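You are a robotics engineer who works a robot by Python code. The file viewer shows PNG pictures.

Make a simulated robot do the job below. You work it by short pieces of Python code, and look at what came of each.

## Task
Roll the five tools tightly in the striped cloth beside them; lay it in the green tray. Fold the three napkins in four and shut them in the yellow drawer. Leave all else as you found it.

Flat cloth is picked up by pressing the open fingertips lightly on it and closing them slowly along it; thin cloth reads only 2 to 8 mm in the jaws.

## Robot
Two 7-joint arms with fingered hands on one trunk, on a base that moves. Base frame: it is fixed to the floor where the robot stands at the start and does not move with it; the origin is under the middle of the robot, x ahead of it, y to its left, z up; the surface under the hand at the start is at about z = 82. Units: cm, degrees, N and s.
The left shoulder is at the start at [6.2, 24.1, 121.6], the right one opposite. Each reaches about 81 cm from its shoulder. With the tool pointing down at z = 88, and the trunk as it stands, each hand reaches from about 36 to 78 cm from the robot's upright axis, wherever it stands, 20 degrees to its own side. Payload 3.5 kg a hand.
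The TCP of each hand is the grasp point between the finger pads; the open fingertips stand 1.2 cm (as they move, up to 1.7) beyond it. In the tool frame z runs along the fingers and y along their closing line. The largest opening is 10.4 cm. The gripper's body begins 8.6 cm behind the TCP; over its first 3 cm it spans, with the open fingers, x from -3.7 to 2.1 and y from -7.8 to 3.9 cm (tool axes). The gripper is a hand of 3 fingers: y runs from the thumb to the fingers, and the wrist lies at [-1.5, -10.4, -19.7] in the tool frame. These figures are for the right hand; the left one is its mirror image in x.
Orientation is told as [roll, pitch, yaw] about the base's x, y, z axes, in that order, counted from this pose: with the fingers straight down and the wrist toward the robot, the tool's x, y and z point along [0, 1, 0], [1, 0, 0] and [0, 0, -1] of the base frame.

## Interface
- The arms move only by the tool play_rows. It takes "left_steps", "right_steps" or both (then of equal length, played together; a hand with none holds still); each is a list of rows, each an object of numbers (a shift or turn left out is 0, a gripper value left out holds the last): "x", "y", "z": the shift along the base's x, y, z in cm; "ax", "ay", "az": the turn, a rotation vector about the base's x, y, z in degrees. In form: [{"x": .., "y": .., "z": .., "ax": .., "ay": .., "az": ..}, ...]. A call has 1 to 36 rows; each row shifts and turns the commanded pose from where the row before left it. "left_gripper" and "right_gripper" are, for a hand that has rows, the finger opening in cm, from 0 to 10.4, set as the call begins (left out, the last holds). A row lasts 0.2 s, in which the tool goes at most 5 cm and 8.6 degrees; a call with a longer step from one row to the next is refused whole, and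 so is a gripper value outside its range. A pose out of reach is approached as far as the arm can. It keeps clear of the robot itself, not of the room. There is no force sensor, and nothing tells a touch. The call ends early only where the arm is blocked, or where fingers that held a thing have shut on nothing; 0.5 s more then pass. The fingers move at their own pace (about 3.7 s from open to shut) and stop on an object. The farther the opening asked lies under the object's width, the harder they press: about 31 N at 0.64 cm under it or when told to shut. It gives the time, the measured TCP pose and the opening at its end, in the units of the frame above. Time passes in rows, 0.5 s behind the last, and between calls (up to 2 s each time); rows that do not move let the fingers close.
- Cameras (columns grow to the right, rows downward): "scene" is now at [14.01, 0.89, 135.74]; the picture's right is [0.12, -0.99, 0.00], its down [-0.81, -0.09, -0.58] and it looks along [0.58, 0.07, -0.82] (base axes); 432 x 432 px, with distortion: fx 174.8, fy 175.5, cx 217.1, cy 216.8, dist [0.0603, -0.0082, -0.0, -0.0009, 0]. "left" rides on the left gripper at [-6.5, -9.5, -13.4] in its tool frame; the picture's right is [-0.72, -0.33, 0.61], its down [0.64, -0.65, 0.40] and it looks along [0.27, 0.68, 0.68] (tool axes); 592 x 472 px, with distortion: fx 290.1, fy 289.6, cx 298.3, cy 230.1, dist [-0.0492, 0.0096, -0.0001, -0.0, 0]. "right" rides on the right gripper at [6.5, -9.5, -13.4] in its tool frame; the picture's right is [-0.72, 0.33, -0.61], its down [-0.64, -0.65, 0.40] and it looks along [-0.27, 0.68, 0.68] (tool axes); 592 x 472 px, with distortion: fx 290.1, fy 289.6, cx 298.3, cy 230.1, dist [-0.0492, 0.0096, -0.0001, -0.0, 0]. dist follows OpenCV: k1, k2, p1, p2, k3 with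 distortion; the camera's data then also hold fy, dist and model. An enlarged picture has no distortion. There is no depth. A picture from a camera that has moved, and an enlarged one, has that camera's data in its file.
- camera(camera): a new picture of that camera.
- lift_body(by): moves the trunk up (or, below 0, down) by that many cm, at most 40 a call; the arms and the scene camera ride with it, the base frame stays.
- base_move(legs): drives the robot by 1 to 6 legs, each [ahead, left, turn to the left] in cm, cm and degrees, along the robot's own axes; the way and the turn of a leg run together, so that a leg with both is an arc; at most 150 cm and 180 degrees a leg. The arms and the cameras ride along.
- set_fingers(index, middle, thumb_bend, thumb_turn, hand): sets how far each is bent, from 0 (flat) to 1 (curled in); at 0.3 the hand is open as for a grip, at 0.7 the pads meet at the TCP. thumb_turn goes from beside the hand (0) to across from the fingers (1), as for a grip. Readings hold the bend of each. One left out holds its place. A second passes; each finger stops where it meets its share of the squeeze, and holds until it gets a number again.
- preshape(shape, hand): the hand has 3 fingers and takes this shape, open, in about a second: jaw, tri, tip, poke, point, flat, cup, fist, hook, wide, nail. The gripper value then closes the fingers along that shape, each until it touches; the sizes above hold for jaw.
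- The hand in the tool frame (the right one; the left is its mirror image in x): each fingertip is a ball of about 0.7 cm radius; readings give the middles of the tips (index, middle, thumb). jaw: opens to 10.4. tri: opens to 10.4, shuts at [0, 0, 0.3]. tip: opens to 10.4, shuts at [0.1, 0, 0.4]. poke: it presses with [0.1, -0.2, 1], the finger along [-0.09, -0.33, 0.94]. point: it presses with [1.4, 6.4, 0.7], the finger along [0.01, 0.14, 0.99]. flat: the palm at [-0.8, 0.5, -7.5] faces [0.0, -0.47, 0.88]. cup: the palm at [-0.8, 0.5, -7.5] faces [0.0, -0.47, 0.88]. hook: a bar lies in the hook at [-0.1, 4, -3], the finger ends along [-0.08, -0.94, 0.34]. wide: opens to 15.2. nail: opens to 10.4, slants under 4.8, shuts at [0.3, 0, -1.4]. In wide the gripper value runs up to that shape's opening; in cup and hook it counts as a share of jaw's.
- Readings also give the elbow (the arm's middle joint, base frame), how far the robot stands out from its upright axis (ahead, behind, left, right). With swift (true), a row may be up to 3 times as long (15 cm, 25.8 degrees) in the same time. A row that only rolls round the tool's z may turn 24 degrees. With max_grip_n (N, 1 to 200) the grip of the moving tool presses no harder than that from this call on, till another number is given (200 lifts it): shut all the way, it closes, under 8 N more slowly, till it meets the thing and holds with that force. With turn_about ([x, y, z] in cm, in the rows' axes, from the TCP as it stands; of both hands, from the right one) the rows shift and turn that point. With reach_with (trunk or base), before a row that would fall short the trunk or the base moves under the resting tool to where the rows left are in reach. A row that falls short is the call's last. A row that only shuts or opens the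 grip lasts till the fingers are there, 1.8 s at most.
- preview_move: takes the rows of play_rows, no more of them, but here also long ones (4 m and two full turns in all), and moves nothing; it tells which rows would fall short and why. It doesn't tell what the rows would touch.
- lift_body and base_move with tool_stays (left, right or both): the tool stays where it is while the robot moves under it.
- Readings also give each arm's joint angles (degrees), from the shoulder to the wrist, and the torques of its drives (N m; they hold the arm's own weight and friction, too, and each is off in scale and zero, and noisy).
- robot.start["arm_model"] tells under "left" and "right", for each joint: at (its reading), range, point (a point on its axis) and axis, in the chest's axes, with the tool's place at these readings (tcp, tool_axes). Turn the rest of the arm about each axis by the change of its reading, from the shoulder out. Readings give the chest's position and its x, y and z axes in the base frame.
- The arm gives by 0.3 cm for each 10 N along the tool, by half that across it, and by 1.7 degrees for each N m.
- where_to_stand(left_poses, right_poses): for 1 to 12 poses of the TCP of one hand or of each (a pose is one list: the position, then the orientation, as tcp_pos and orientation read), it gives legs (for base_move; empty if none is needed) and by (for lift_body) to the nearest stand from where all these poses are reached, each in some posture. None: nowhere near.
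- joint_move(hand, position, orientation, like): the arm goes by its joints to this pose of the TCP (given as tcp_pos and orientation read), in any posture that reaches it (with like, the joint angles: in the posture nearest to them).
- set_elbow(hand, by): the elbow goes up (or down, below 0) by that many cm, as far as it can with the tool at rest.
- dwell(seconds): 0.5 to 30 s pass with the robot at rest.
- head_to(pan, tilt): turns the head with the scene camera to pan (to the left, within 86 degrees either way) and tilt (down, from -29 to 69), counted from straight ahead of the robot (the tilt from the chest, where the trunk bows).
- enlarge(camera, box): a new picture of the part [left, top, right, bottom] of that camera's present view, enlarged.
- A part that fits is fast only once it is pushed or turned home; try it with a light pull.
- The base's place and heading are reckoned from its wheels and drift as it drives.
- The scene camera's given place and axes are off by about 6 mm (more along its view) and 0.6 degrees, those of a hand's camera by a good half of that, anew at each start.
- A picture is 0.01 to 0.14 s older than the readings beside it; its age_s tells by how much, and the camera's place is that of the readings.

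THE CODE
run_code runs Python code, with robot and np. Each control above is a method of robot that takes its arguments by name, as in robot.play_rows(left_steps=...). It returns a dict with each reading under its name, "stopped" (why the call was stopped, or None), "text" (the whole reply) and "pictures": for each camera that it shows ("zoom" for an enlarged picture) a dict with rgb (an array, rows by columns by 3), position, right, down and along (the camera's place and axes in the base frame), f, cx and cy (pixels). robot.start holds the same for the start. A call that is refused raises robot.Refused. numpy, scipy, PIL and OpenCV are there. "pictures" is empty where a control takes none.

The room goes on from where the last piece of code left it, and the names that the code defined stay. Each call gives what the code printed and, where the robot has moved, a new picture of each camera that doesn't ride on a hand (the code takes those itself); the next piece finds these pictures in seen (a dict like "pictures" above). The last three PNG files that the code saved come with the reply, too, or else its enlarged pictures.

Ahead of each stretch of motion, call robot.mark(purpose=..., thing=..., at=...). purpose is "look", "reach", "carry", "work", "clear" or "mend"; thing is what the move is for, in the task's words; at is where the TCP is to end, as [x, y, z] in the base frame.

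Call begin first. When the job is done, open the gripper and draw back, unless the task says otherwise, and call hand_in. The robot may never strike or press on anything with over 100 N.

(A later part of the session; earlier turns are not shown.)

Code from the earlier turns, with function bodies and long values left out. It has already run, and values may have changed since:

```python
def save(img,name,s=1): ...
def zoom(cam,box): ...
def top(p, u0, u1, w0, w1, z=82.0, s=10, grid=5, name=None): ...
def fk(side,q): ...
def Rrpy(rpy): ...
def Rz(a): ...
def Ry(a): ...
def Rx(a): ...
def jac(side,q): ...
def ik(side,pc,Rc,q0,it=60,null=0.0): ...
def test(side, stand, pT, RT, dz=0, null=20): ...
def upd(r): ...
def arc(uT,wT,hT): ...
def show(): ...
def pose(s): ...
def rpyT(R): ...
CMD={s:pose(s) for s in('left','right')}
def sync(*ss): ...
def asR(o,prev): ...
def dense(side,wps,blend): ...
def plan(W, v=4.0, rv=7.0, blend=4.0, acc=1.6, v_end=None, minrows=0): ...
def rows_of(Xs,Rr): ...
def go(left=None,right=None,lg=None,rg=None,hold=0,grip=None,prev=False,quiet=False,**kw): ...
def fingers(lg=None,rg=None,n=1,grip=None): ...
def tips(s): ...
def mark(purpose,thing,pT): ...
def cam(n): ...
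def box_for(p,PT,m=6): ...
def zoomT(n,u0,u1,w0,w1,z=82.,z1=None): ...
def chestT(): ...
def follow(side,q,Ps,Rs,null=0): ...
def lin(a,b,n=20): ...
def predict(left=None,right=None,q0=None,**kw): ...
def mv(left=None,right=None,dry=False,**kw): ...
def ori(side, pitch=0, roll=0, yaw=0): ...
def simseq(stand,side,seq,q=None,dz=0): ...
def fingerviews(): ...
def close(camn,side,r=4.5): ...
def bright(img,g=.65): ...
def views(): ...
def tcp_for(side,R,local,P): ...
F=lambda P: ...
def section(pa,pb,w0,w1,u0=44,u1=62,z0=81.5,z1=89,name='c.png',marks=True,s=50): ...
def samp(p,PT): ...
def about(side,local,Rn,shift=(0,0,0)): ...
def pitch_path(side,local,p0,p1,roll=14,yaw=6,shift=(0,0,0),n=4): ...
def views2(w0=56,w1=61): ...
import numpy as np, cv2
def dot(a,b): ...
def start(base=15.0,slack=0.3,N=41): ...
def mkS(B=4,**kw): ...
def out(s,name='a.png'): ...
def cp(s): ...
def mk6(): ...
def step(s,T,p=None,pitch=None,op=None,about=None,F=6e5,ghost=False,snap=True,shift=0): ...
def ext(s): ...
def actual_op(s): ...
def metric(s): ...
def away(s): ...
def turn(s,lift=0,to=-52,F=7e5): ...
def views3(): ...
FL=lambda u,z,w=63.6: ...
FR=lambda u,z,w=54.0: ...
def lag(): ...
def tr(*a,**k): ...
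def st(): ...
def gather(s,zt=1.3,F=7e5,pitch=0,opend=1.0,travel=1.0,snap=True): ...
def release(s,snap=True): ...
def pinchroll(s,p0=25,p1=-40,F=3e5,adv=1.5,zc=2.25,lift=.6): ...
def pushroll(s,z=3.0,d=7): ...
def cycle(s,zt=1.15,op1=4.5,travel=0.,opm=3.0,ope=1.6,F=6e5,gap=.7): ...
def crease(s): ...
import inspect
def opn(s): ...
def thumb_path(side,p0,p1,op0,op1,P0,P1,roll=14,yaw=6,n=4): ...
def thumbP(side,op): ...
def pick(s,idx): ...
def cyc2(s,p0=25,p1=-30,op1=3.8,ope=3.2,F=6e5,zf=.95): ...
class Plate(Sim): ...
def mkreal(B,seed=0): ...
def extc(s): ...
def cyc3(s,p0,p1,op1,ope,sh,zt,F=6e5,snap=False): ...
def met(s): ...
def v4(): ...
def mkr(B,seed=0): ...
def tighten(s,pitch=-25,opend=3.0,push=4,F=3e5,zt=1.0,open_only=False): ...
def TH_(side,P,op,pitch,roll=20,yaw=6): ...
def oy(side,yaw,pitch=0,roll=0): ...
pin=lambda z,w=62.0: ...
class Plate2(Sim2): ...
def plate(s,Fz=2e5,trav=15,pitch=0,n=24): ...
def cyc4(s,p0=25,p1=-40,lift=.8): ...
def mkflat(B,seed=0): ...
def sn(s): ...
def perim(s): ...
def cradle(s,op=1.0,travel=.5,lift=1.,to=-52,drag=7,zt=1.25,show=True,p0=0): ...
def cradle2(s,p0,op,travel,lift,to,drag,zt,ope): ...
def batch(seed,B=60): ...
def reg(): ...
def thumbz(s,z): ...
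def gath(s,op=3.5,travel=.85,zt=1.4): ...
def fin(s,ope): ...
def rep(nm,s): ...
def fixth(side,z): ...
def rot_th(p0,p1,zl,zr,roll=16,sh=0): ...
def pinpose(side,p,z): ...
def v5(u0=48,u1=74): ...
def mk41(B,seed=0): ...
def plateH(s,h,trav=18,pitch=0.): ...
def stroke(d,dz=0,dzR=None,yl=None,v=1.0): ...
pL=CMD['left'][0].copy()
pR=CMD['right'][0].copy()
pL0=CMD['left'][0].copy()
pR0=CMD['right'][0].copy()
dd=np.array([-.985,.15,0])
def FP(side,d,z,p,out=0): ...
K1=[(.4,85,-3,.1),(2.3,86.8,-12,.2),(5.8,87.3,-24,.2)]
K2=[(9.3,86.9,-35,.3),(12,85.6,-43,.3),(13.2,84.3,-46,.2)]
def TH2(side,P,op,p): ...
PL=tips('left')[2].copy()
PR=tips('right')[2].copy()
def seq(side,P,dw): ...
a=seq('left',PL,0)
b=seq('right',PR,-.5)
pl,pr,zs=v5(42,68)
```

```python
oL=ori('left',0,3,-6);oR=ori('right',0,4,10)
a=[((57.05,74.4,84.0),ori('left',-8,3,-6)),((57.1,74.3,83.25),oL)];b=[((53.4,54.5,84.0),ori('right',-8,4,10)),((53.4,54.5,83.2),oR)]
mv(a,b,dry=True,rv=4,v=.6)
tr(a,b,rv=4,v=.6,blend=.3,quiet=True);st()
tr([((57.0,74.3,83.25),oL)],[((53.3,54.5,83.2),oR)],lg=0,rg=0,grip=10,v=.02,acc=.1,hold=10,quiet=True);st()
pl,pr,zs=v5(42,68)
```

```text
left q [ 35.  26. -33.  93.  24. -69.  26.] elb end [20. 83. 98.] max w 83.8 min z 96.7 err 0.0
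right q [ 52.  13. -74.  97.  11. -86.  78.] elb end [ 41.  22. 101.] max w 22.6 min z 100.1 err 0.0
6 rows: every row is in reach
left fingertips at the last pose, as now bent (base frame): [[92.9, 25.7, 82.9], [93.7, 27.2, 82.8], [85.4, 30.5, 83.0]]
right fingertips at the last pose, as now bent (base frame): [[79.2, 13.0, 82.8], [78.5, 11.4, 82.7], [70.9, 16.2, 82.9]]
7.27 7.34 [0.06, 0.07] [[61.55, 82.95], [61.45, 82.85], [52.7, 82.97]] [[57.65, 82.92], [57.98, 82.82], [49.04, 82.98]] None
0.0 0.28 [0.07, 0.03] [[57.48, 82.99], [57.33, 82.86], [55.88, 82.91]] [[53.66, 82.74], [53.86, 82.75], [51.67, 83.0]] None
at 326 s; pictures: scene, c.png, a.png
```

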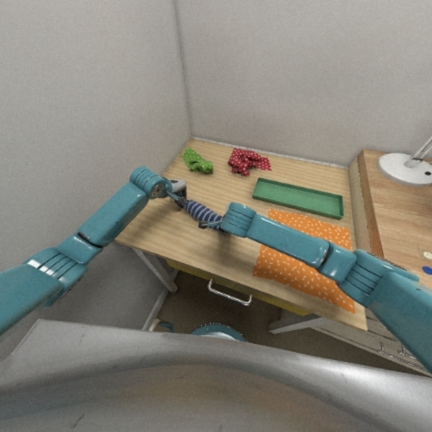

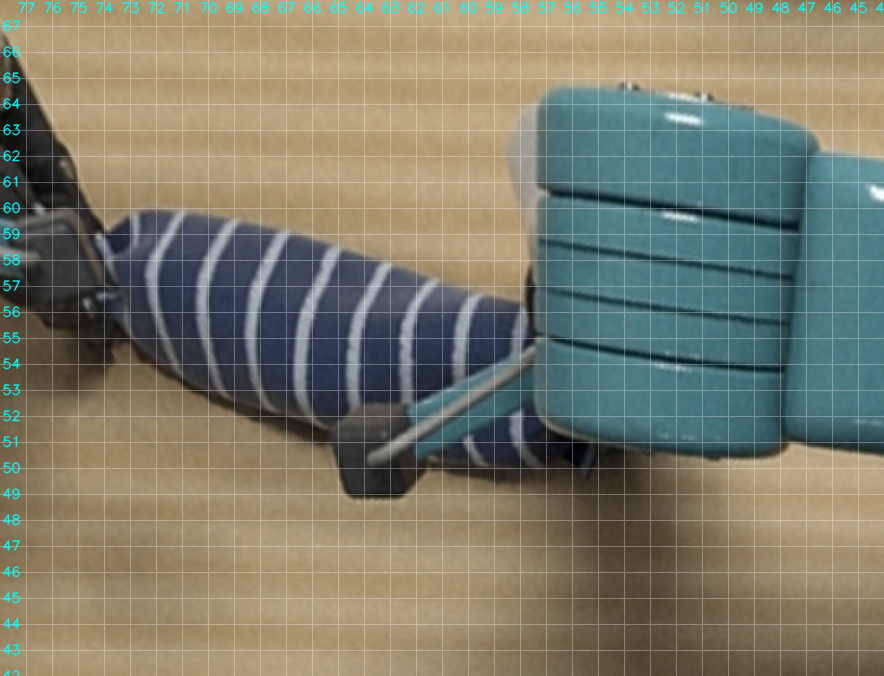

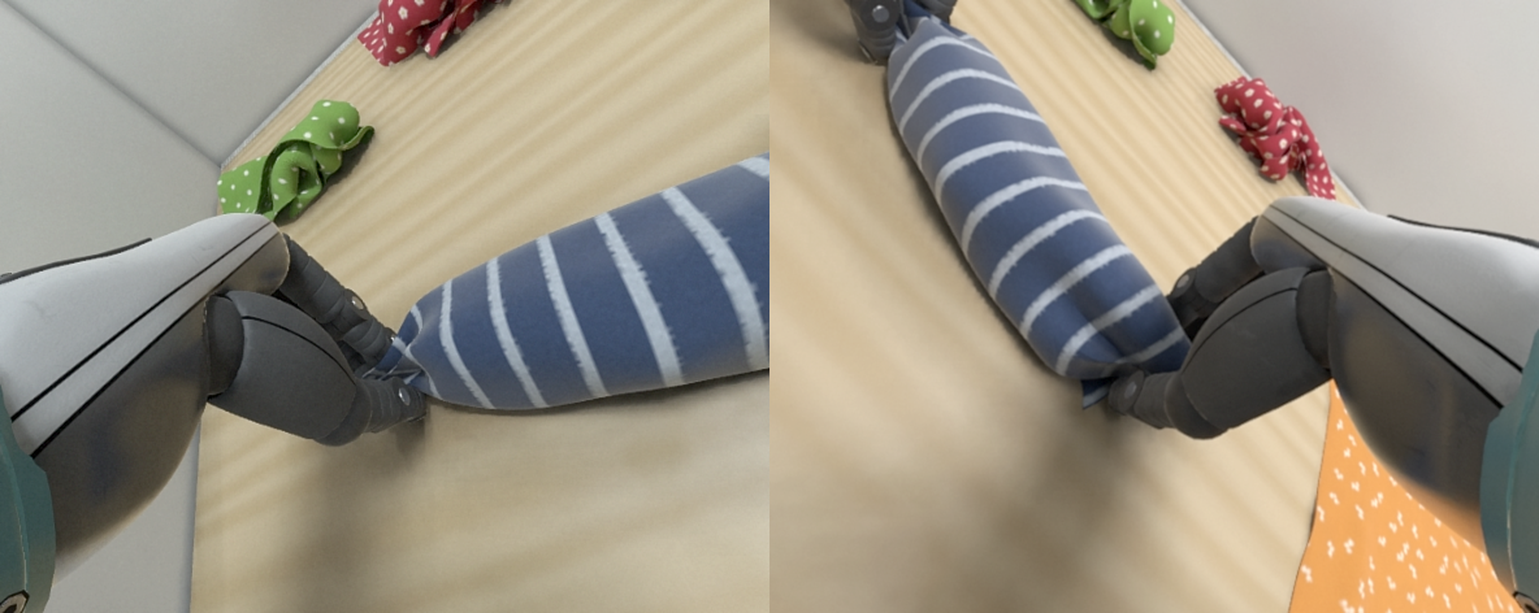

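```python
pL=CMD['left'][0].copy();pR=CMD['right'][0].copy()
mark('carry','striped cloth roll',(75.5,33.7,84))
tr([(pL+[0,0,4.5],None)],[(pR+[0,0,4.5],None)],lg=0,rg=0,grip=16,v=.8,acc=.3,quiet=True);st()
pl,pr,zs=v5(42,68)
ps=cam('scene');top(ps,30,104,-15,92,z=82.2,s=9,grid=5,name='b.png')
```

```text
0.0 0.2 [0.04, -0.02] [[57.39, 87.49], [57.25, 87.33], [55.82, 87.34]] [[53.74, 87.37], [53.91, 87.31], [51.85, 87.37]] None
at 328 s; pictures: scene, c.png, a.png, b.png
```

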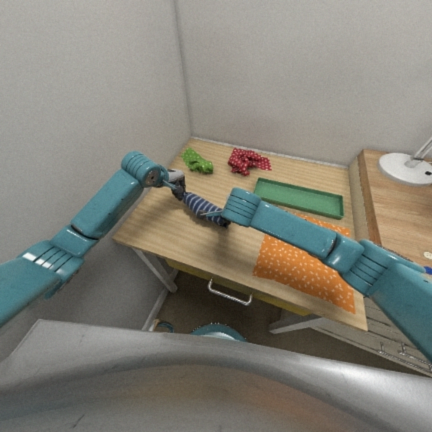

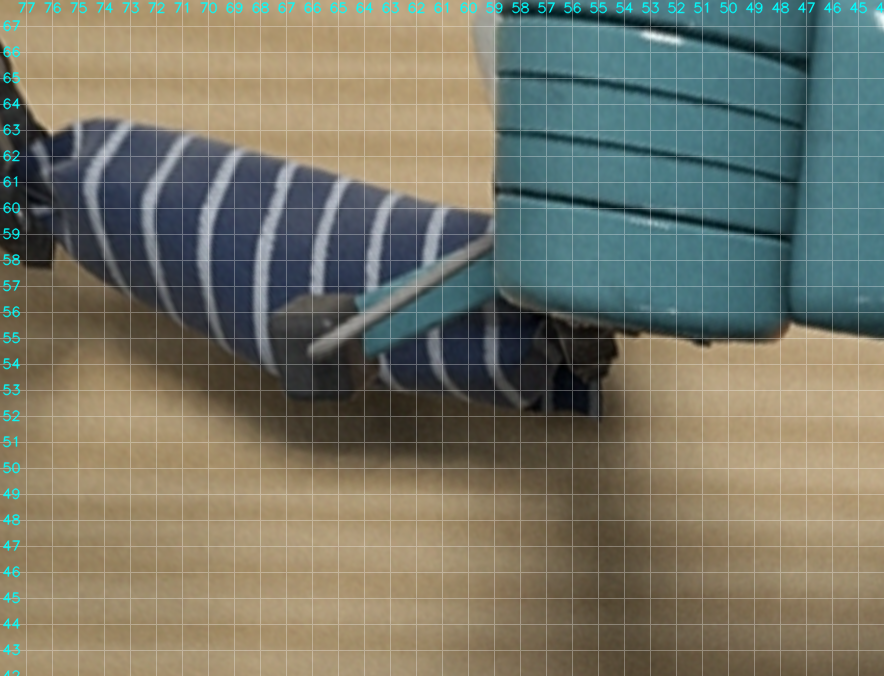

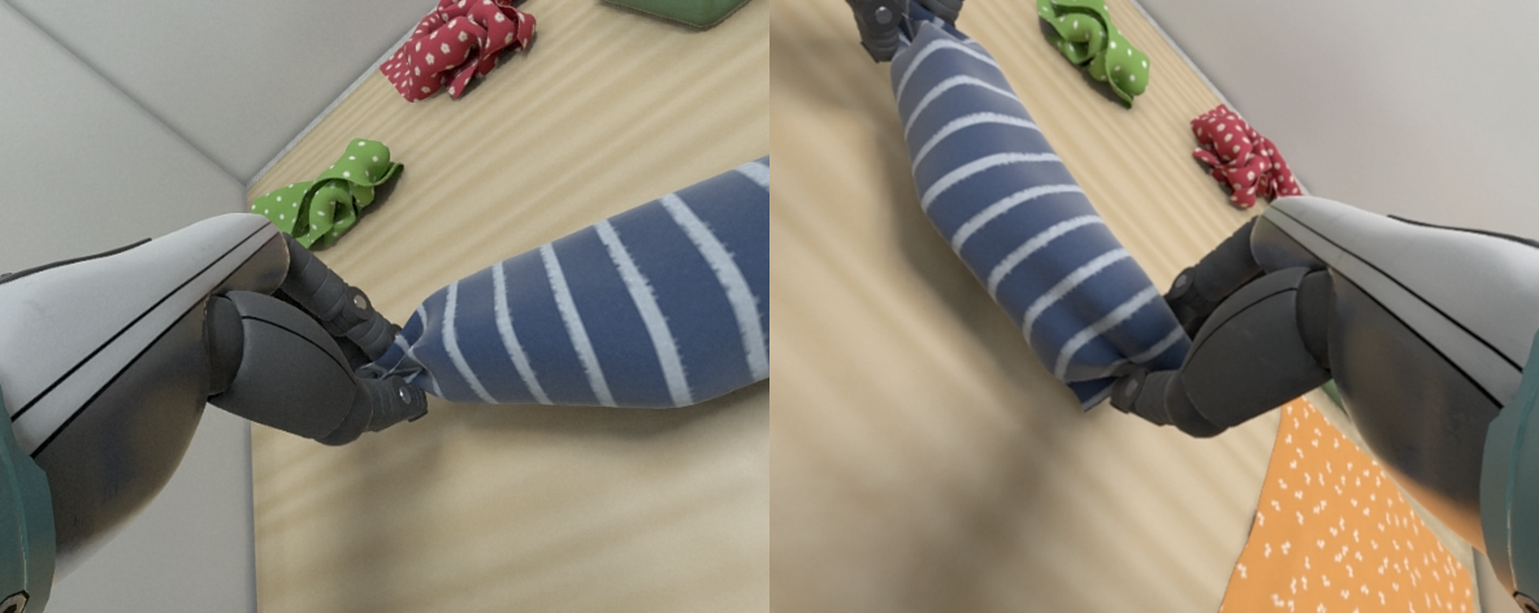

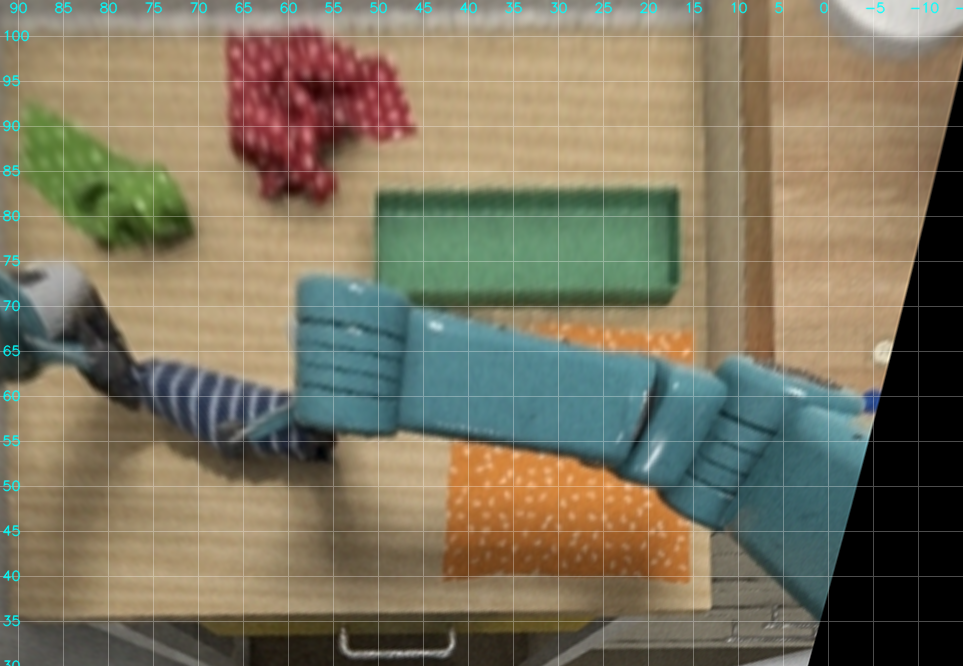

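```python
zr=zoom('right',[60,0,400,340]);save(bright(zr['rgb'],.65),'a.png',1.2)
zs=zoomT('scene',48,62,50,78,z=84,z1=90);save(bright(zs['rgb'],.65),'b.png',2)
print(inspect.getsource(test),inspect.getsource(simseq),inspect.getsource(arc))
```

```text
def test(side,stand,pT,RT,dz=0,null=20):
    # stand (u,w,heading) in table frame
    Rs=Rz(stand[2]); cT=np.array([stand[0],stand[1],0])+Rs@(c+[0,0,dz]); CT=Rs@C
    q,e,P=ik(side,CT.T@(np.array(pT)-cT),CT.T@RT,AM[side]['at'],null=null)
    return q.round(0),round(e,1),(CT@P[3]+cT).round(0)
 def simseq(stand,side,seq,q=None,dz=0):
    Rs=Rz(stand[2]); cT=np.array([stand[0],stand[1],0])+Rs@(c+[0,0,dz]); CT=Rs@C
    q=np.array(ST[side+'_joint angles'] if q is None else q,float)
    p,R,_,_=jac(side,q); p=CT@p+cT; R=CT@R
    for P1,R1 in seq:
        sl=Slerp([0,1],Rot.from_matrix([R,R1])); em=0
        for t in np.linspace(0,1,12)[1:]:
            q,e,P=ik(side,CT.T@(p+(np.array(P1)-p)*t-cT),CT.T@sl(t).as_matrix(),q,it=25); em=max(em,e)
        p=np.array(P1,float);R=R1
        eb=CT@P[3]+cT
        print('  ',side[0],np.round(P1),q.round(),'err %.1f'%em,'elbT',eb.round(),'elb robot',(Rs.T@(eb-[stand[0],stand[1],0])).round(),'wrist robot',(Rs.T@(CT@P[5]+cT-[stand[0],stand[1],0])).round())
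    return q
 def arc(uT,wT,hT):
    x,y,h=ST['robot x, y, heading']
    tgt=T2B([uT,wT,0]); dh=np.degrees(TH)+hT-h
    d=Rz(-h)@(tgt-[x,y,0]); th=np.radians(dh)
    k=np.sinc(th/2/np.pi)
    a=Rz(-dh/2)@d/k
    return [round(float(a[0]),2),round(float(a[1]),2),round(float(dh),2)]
at 328 s; pictures: a.png, b.png
```

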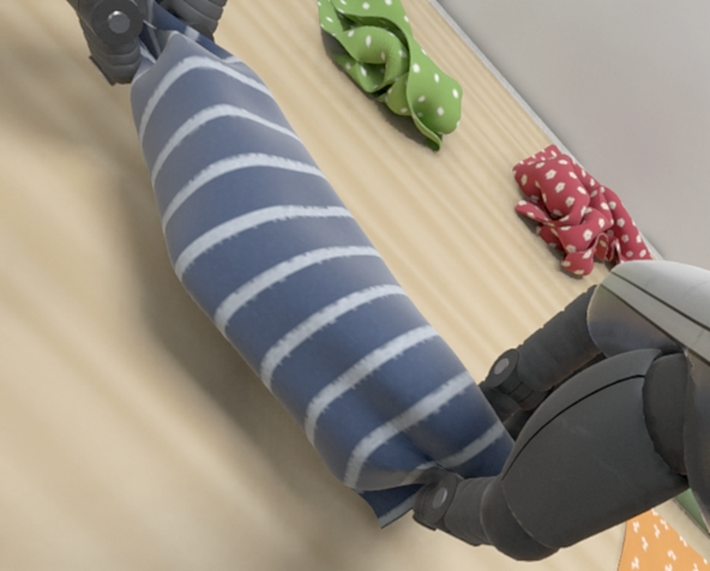

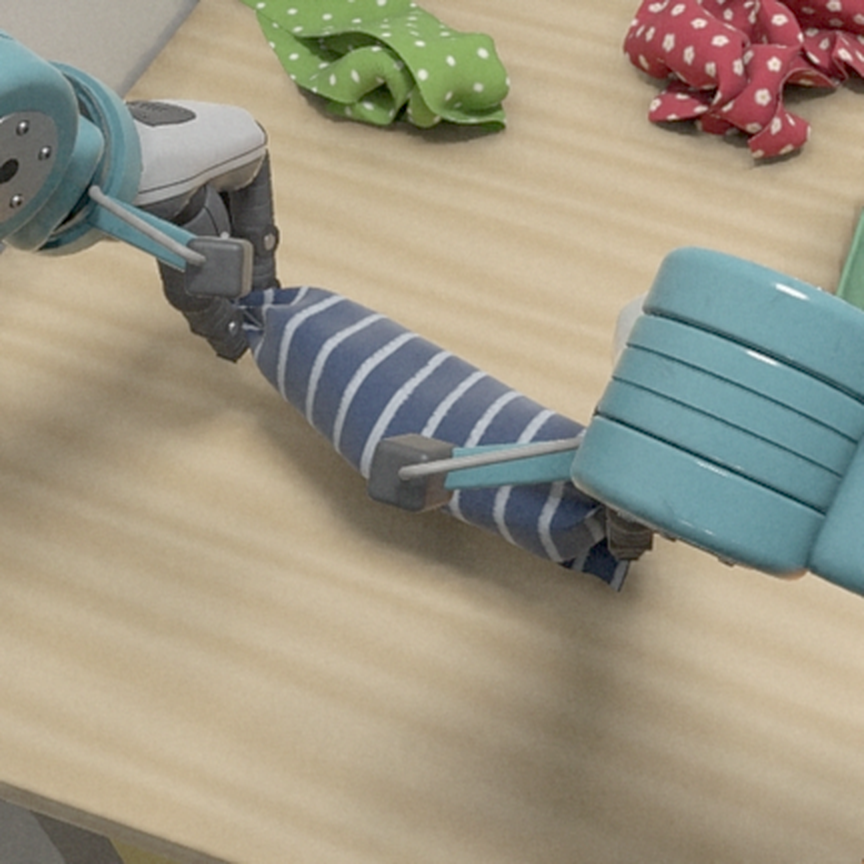

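```python
for stand in ((9,43,-4),(11,42,-4)):
    print(stand)
    for sd,P,o in(('left',(75.6,43.8,83.8),ori('left',-15,3,8)),('right',(75.6,23.6,83.8),ori('right',-15,3,8))):
        simseq(stand,sd,[((P[0]-8,P[1],91),o),(P,o)])
    print(' napkin'); 
    for sd,P in(('left',(65,40.5,83)),('right',(65,17.5,83)),('left',(42,40.5,83)),('right',(42,17.5,83))): simseq(stand,sd,[(P,ori(sd,0,1,5))])
zs=zoom('scene',[330,130,432,330]);save(bright(zs['rgb'],.8),'a.png',1.5)
```

```text
(9, 43, -4)
   l [68. 44. 91.] [ 41.   9. -43.  96.  -3. -75.  42.] err 0.0 elbT [36. 68. 98.] elb robot [25. 27. 98.] wrist robot [ 43.   8. 107.]
   l [76. 44. 84.] [ 49.   3. -43.  63.  -2. -51.  42.] err 0.0 elbT [ 39.  65. 100.] elb robot [ 28.  24. 100.] wrist robot [ 51.   8. 100.]
   r [68. 24. 91.] [ 59.  39. -66. 100.  24. -55.  53.] err 0.0 elbT [ 33.   0. 107.] elb robot [ 27. -41. 107.] wrist robot [ 45. -20. 107.]
   r [76. 24. 84.] [ 62.  25. -69.  65.  27. -36.  44.] err 0.0 elbT [ 37.   7. 106.] elb robot [ 30. -34. 106.] wrist robot [ 53. -20. 100.]
 napkin
   l [65. 40. 83.] [ 43.   1. -45.  79.   1. -77.  45.] err 0.0 elbT [36. 64. 98.] elb robot [26. 22. 98.] wrist robot [ 46.   3. 103.]
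   r [65. 18. 83.] [ 56.  41. -66.  89.  37. -55.  42.] err 0.0 elbT [ 32.  -1. 107.] elb robot [ 26. -42. 107.] wrist robot [ 48. -25. 103.]
   l [42. 40. 83.] [ 16.   8. -62. 121. -20. -99.  56.] err 0.0 elbT [23. 68. 92.] elb robot [12. 26. 92.] wrist robot [ 23.   2. 103.]
   r [42. 18. 83.] [ 36.  69. -73. 137.  10. -63.  73.] err 0.0 elbT [ 19.  -9. 110.] elb robot [ 13. -51. 110.] wrist robot [ 25. -27. 103.]
(11, 42, -4)
   l [68. 44. 91.] [ 38.  11. -43. 102.  -3. -77.  42.] err 0.0 elbT [37. 68. 97.] elb robot [24. 28. 97.] wrist robot [ 41.   9. 107.]
   l [76. 44. 84.] [ 45.   6. -43.  72.  -2. -55.  42.] err 0.0 elbT [39. 65. 99.] elb robot [26. 25. 99.] wrist robot [ 49.   9. 100.]
   r [68. 24. 91.] [ 58.  40. -66. 105.  21. -59.  56.] err 0.0 elbT [ 34.  -1. 107.] elb robot [ 26. -42. 107.] wrist robot [ 43. -19. 107.]
   r [76. 24. 84.] [ 60.  27. -69.  73.  22. -40.  49.] err 0.0 elbT [ 38.   5. 105.] elb robot [ 29. -35. 105.] wrist robot [ 51. -19. 100.]
 napkin
   l [65. 40. 83.] [ 39.   3. -46.  86.   0. -80.  46.] err 0.0 elbT [37. 64. 97.] elb robot [24. 24. 97.] wrist robot [ 44.   4. 103.]
   r [65. 18. 83.] [ 55.  43. -66.  95.  35. -57.  46.] err 0.0 elbT [ 33.  -2. 106.] elb robot [ 25. -43. 106.] wrist robot [ 46. -24. 103.]
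   l [42. 40. 83.] [  13.   10.  -63.  125.  -23. -100.   56.] err 0.0 elbT [24. 68. 92.] elb robot [11. 27. 92.] wrist robot [ 21.   3. 103.]
   r [42. 18. 83.] [ 34.  69. -75. 141.   6. -66.  76.] err 0.0 elbT [ 21. -10. 110.] elb robot [ 13. -51. 110.] wrist robot [ 23. -26. 103.]
at 328 s; pictures: a.png
```

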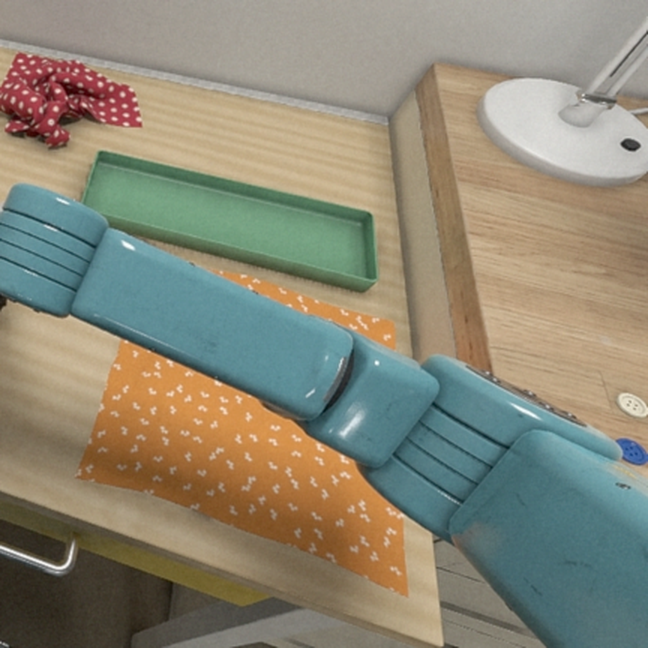

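```python
pL=CMD['left'][0].copy();pR=CMD['right'][0].copy()
tr([(pL+[1,-1,4],None)],[(pR+[1,-1,4],None)],v=1.2,acc=.4,quiet=True)
leg=arc(9,43,-4);print(leg)
upd(robot.base_move(legs=[leg]));sync();show();st()
ps=cam('scene');save(ps['rgb'],'a.png',2);zs=zoomT('scene',60,86,10,56,z1=88);top(zs,56,90,8,58,z=84.8,s=20,grid=2,name='b.png');top(zs,56,90,8,58,z=82.2,s=20,grid=2,name='c.png')
```

```text
[1.94, -0.13, -17.2]
t 331.2 stop None | base [ 8.7 43.1] -3.6 out [62.0, 24.0, 43.0, 35.0] chest [ 13.   42.6 121.8]
  left [66.48 57.35 91.77] [ -3.1   0.1 -10.8] w 0.0 [0.7, 0.71, 0.7, 1.0] elb [ 36.  77. 101.] q [ 44.  25. -31. 100.  28. -83.  27.]
  right [57.28 39.46 91.64] [ 3.9 -0.1 -6.5] w 0.17 [0.7, 0.71, 0.65, 1.0] elb [ 37.  12. 104.] q [ 58.  14. -68. 106.  19. -97.  75.]
0.0 0.17 [0.0, 0.0] [[66.59, 91.47], [67.02, 91.31], [65.31, 91.32]] [[57.77, 91.33], [57.43, 91.2], [55.78, 91.33]] None
at 331 s; pictures: scene, a.png, b.png, c.png
```

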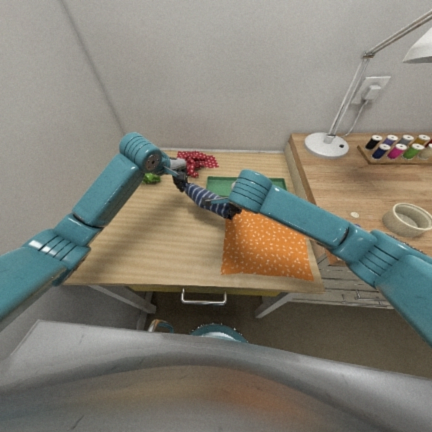

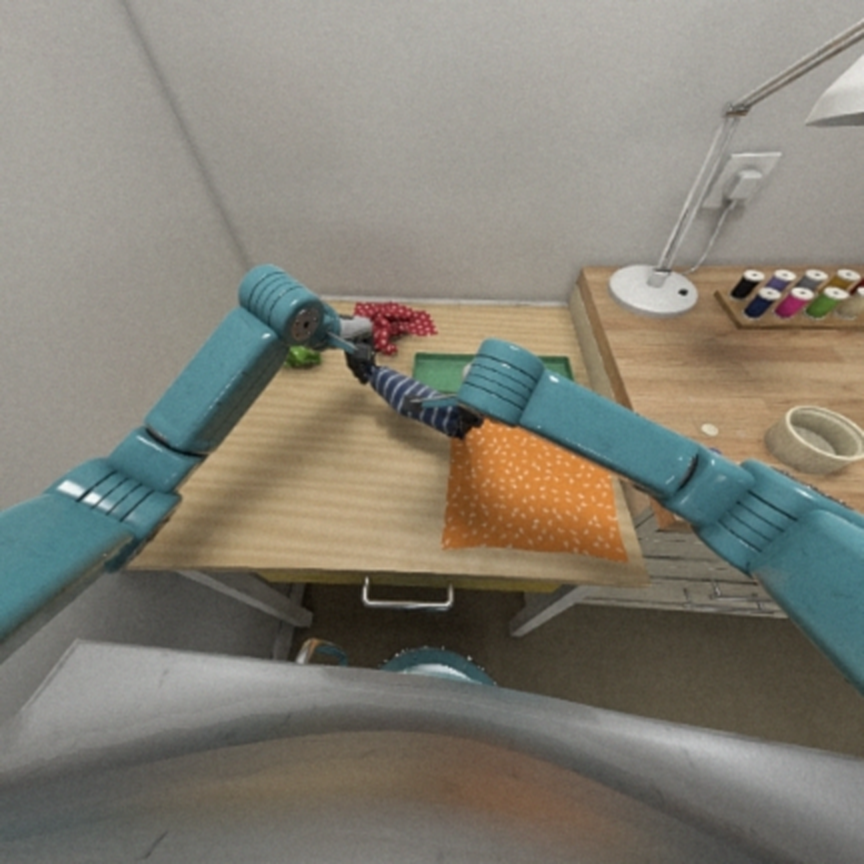

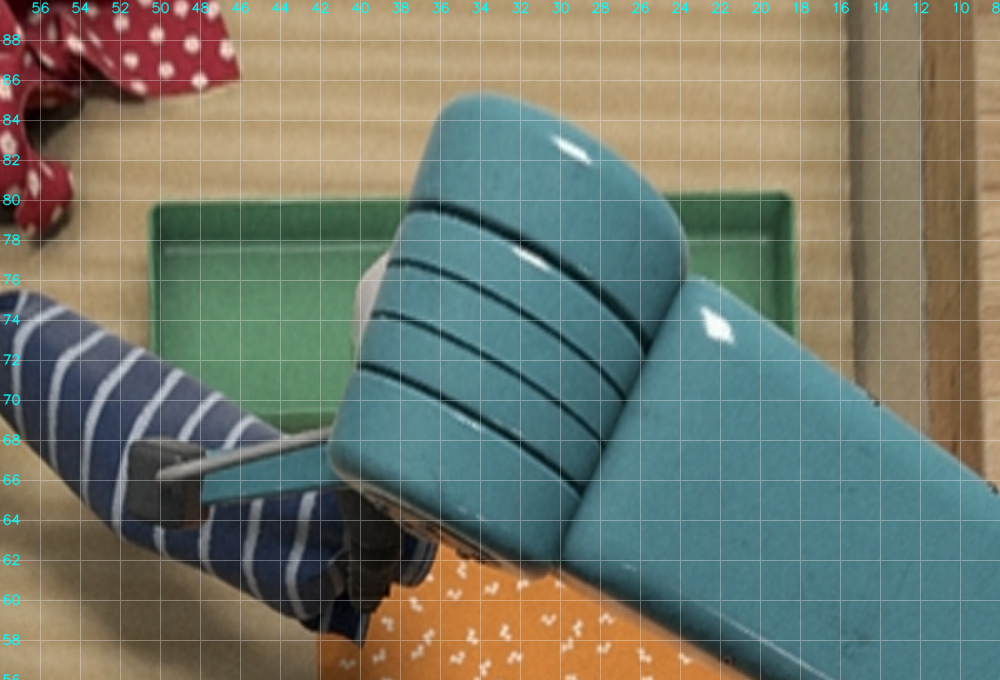

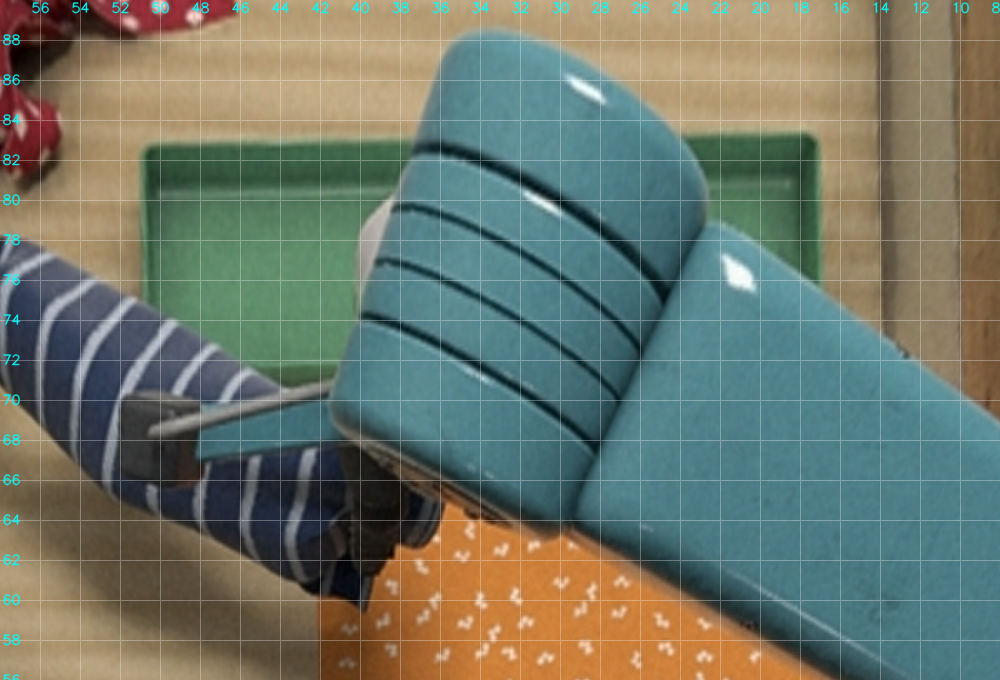

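```python
def pair(mid,ang,z,pitch,yl,yr,sep=20.1):
    ax=np.array([-np.sin(np.radians(ang)),np.cos(np.radians(ang)),0])*sep/2; m=np.array([mid[0],mid[1],z])
    return (m+ax,ori('left',pitch,3,yl)),(m-ax,ori('right',pitch,4,yr))
W_=[pair((65,43.5),-17,91.4,-4,10,-1),pair((69,38),-6,91,-8,9,4),pair((72.5,34.8),0,90.2,-12,8,8),pair((74.4,34.4),.7,88.3,-12,8,8)]
a=[x[0] for x in W_];b=[x[1] for x in W_]
mv(a,b,dry=True)
tr(a,b,v=1.8,rv=4,acc=.4,blend=2);st()
def v6():
    pl=cam('left');pr=cam('right');zs=zoomT('scene',64,84,14,54,z1=90)
    top(zs,62,88,14,54,z=84,s=23,grid=1,name='c.png');save(np.hstack([bright(pl['rgb'],.75),bright(pr['rgb'],.75)]),'a.png',1.3);return pl,pr,zs
pl,pr,zs=v6();section(pl,pr,31,37,66,84,z1=92,name='b.png')
```

```text
left q [ 51.   5. -42.  72.   4. -62.  38.] elb end [ 39.  66. 101.] max w 76.9 min z 100.1 err 0.0
right q [ 63.  28. -64.  74.  33. -47.  40.] elb end [ 37.   5. 107.] max w 12.4 min z 103.8 err 0.0
9 rows: every row is in reach
left fingertips at the last pose, as now bent (base frame): [[86.0, -6.8, 88.0], [87.4, -5.3, 88.0], [85.6, -5.1, 87.7]]
right fingertips at the last pose, as now bent (base frame): [[75.9, -22.0, 88.0], [74.8, -23.6, 88.0], [73.9, -21.8, 87.7]]
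t 335.2 stop None | base [ 8.7 43.1] -3.6 out [71.0, 24.0, 32.0, 43.0] chest [ 13.   42.6 121.8]
  left [74.25 44.45 88.33] [ -1.3 -11.8  -8.4] w 0.0 [0.69, 0.71, 0.7, 1.0] elb [ 39.  66. 101.] q [ 50.   4. -41.  72.   4. -62.  37.]
  right [74.5  24.39 88.32] [  2.2 -11.8   8.1] w 0.14 [0.71, 0.71, 0.65, 1.0] elb [ 37.   6. 107.] q [ 62.  27. -63.  74.  32. -47.  39.]
0.0 0.14 [0.03, 0.02] [[74.46, 88.06], [74.83, 87.98], [73.19, 87.64]] [[74.75, 87.96], [75.07, 88.06], [73.13, 87.7]] None
at 335 s; pictures: scene, c.png, a.png, b.png
```

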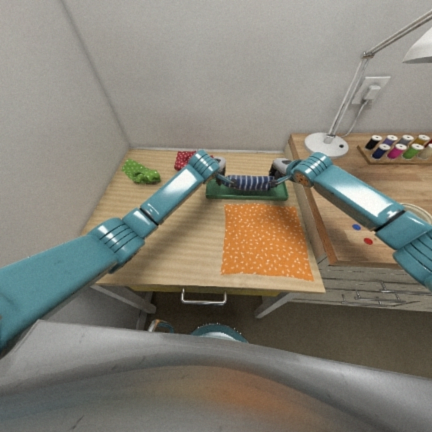

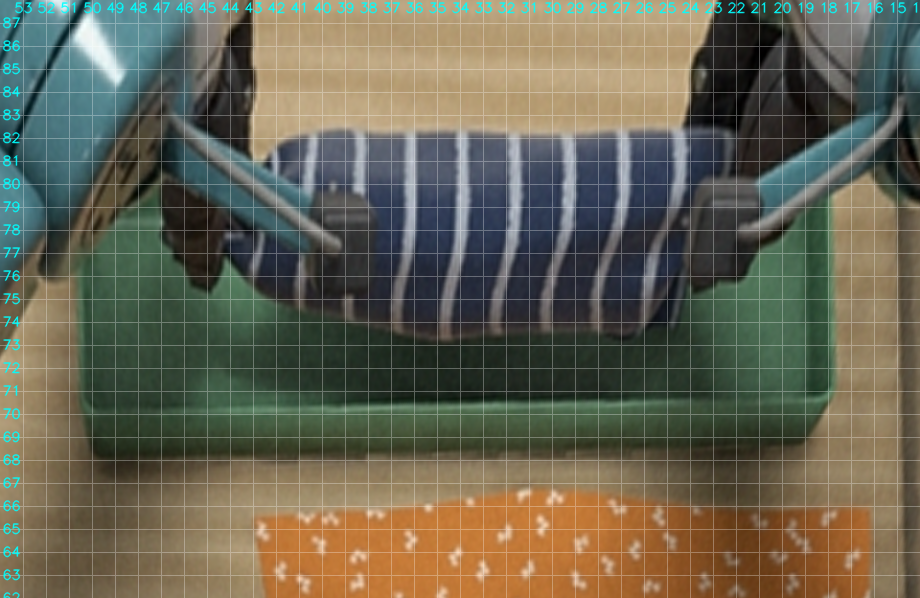

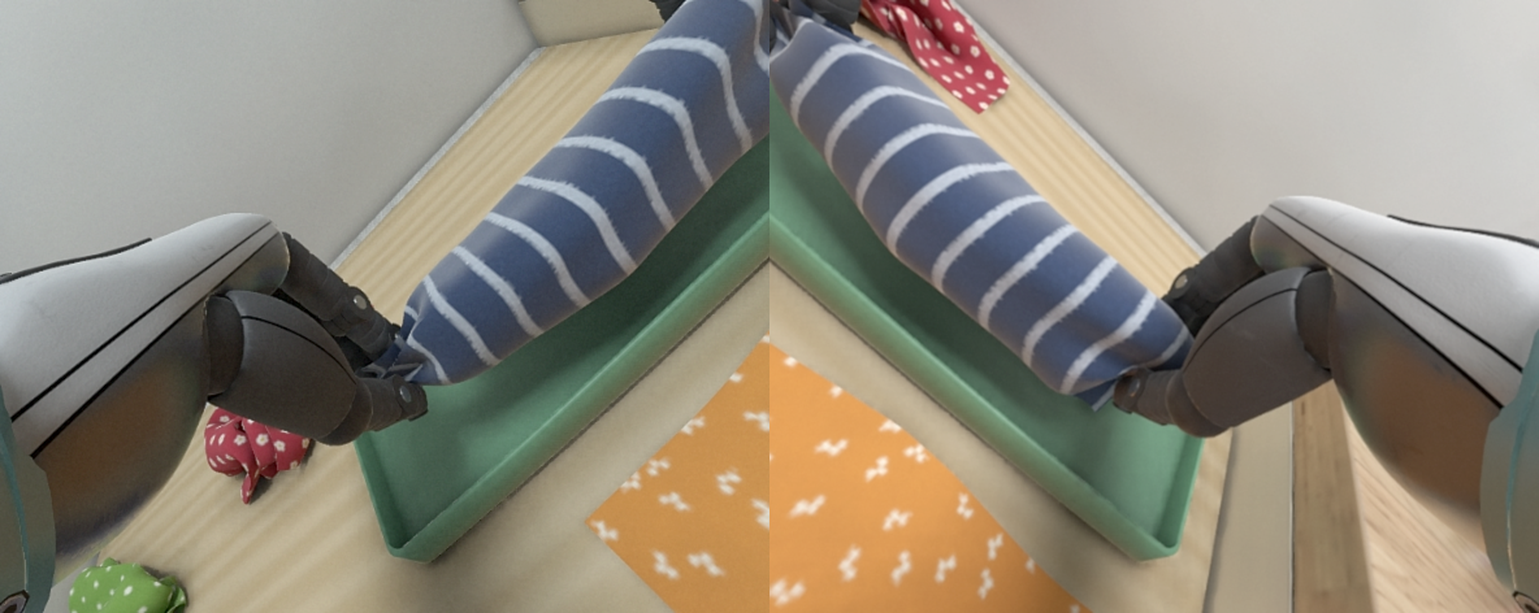

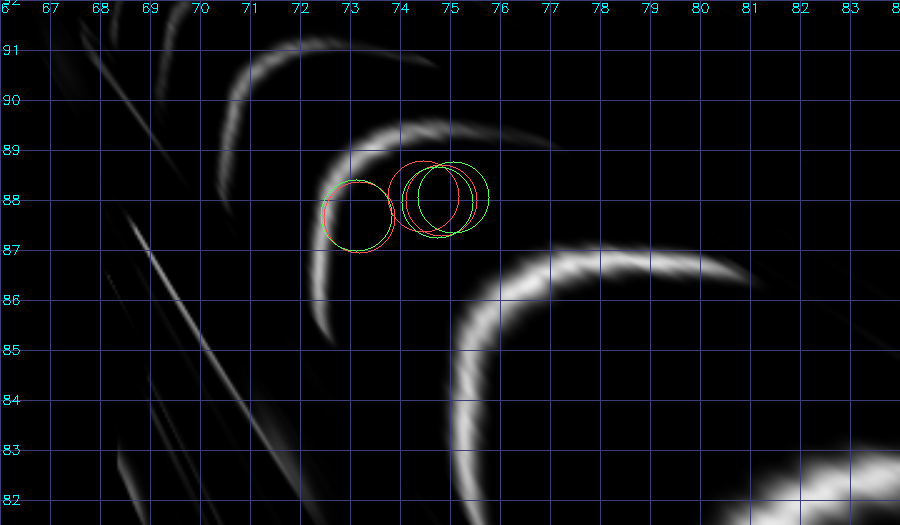

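```python
W_=[pair((75.2,34.4),.7,86.6,-12,8,8),pair((75.9,34.4),.7,85.3,-12,8,8,19.9),pair((75.9,34.4),.7,84.3,-12,8,8,19.7)]
tr([x[0] for x in W_],[x[1] for x in W_],v=.6,acc=.3,blend=.5,quiet=True);st()
pl,pr,zs=v6();section(pl,pr,31,37,66,84,z1=90,name='b.png')
```

```text
0.0 0.13 [0.05, 0.08] [[76.01, 84.08], [76.38, 84.0], [74.74, 83.66]] [[76.27, 84.02], [76.59, 84.12], [74.65, 83.76]] None
at 337 s; pictures: scene, c.png, a.png, b.png
```

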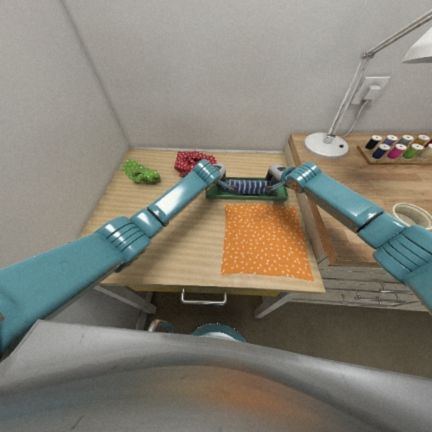

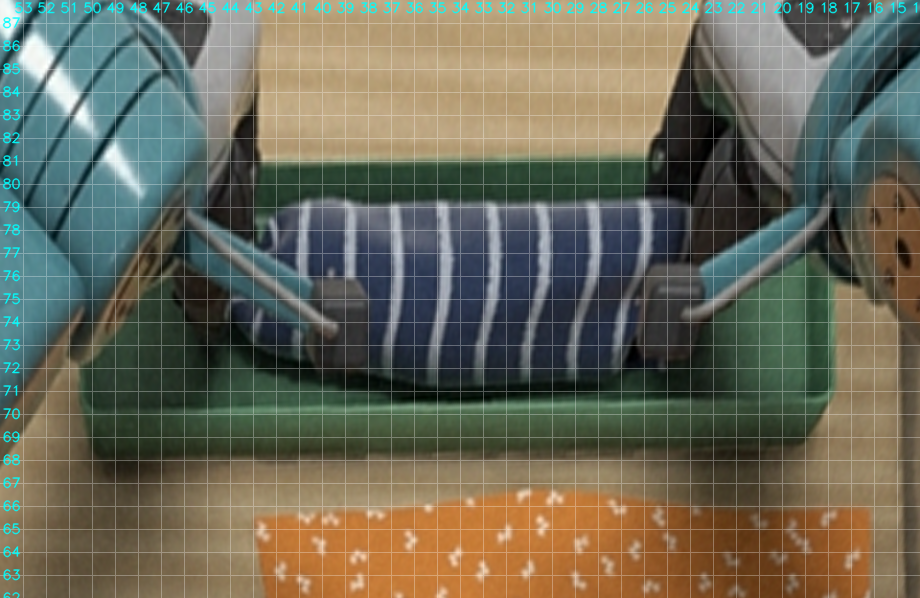

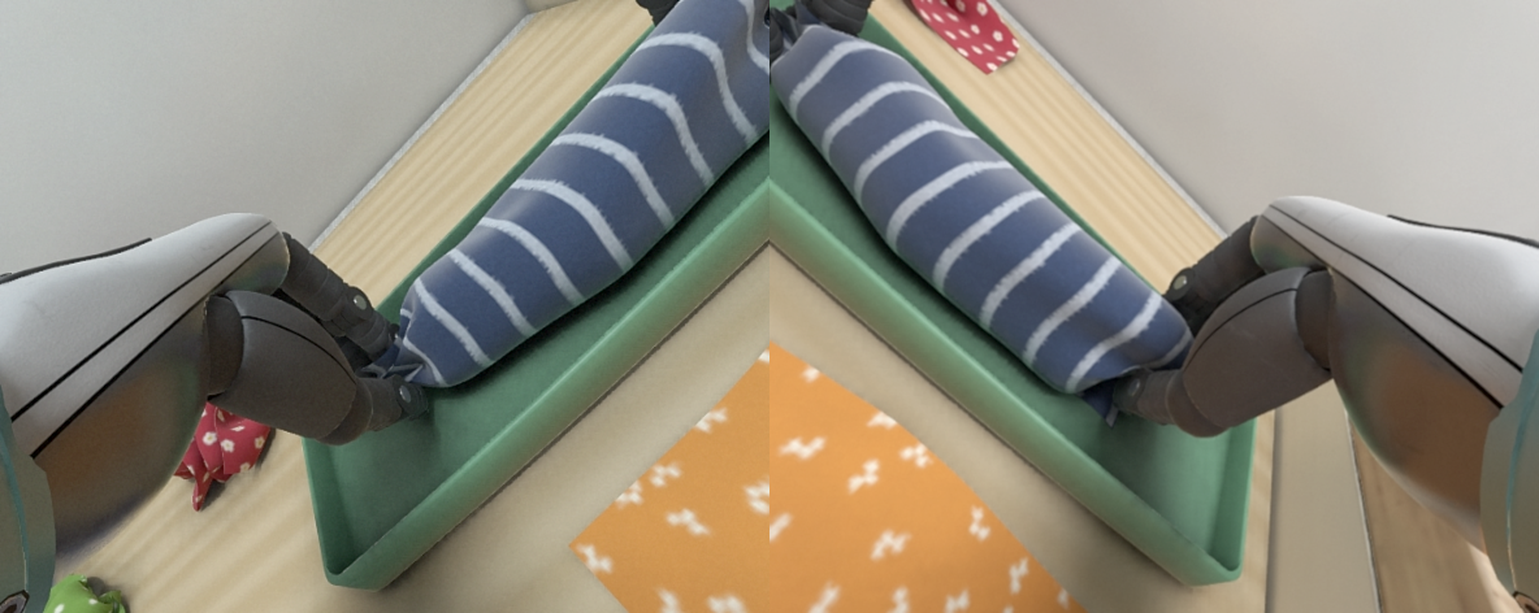

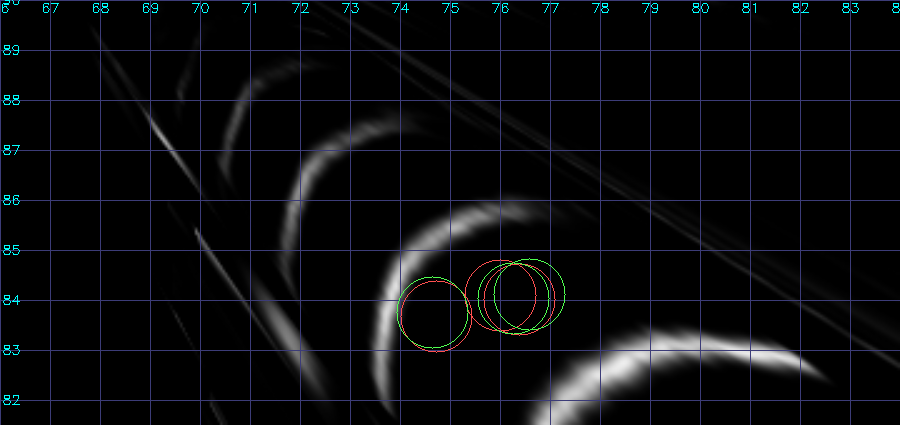

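```python
pL=CMD['left'][0].copy();pR=CMD['right'][0].copy()
tr([(pL+[-.2,0,-.5],None)],[(pR+[-.2,0,-.5],None)],v=.3,quiet=True);st()
mark('clear','striped cloth roll',(72,34,92))
pL=CMD['left'][0].copy();pR=CMD['right'][0].copy()
tr([(pL+[-.6,.3,.3],None)],[(pR+[-.6,-.3,.3],None)],lg=3.4,rg=3.4,v=.14,acc=.2,quiet=True);st()
pL=CMD['left'][0].copy();pR=CMD['right'][0].copy()
tr([(pL+[0,1.2,1],None),(pL+[-.3,1.8,5.5],None)],[(pR+[0,-1.2,1],None),(pR+[-.3,-1.8,5.5],None)],v=1.0,acc=.4,blend=.7,quiet=True);st()
pl,pr,zs=v6();section(pl,pr,31,37,66,84,z1=90,name='b.png')
```

```text
0.0 0.1 [0.34, 0.25] [[75.85, 83.88], [76.22, 83.79], [74.57, 83.45]] [[76.09, 83.84], [76.39, 83.79], [74.45, 83.42]] None
2.16 2.15 [0.0, -0.04] [[76.74, 84.18], [77.05, 84.01], [73.66, 83.53]] [[76.95, 84.06], [77.14, 84.09], [73.72, 83.48]] None
3.61 3.22 [0.0, 0.0] [[77.03, 89.75], [77.36, 89.62], [72.36, 88.91]] [[77.18, 89.71], [77.33, 89.72], [72.54, 88.78]] None
at 343 s; pictures: scene, c.png, a.png, b.png
```

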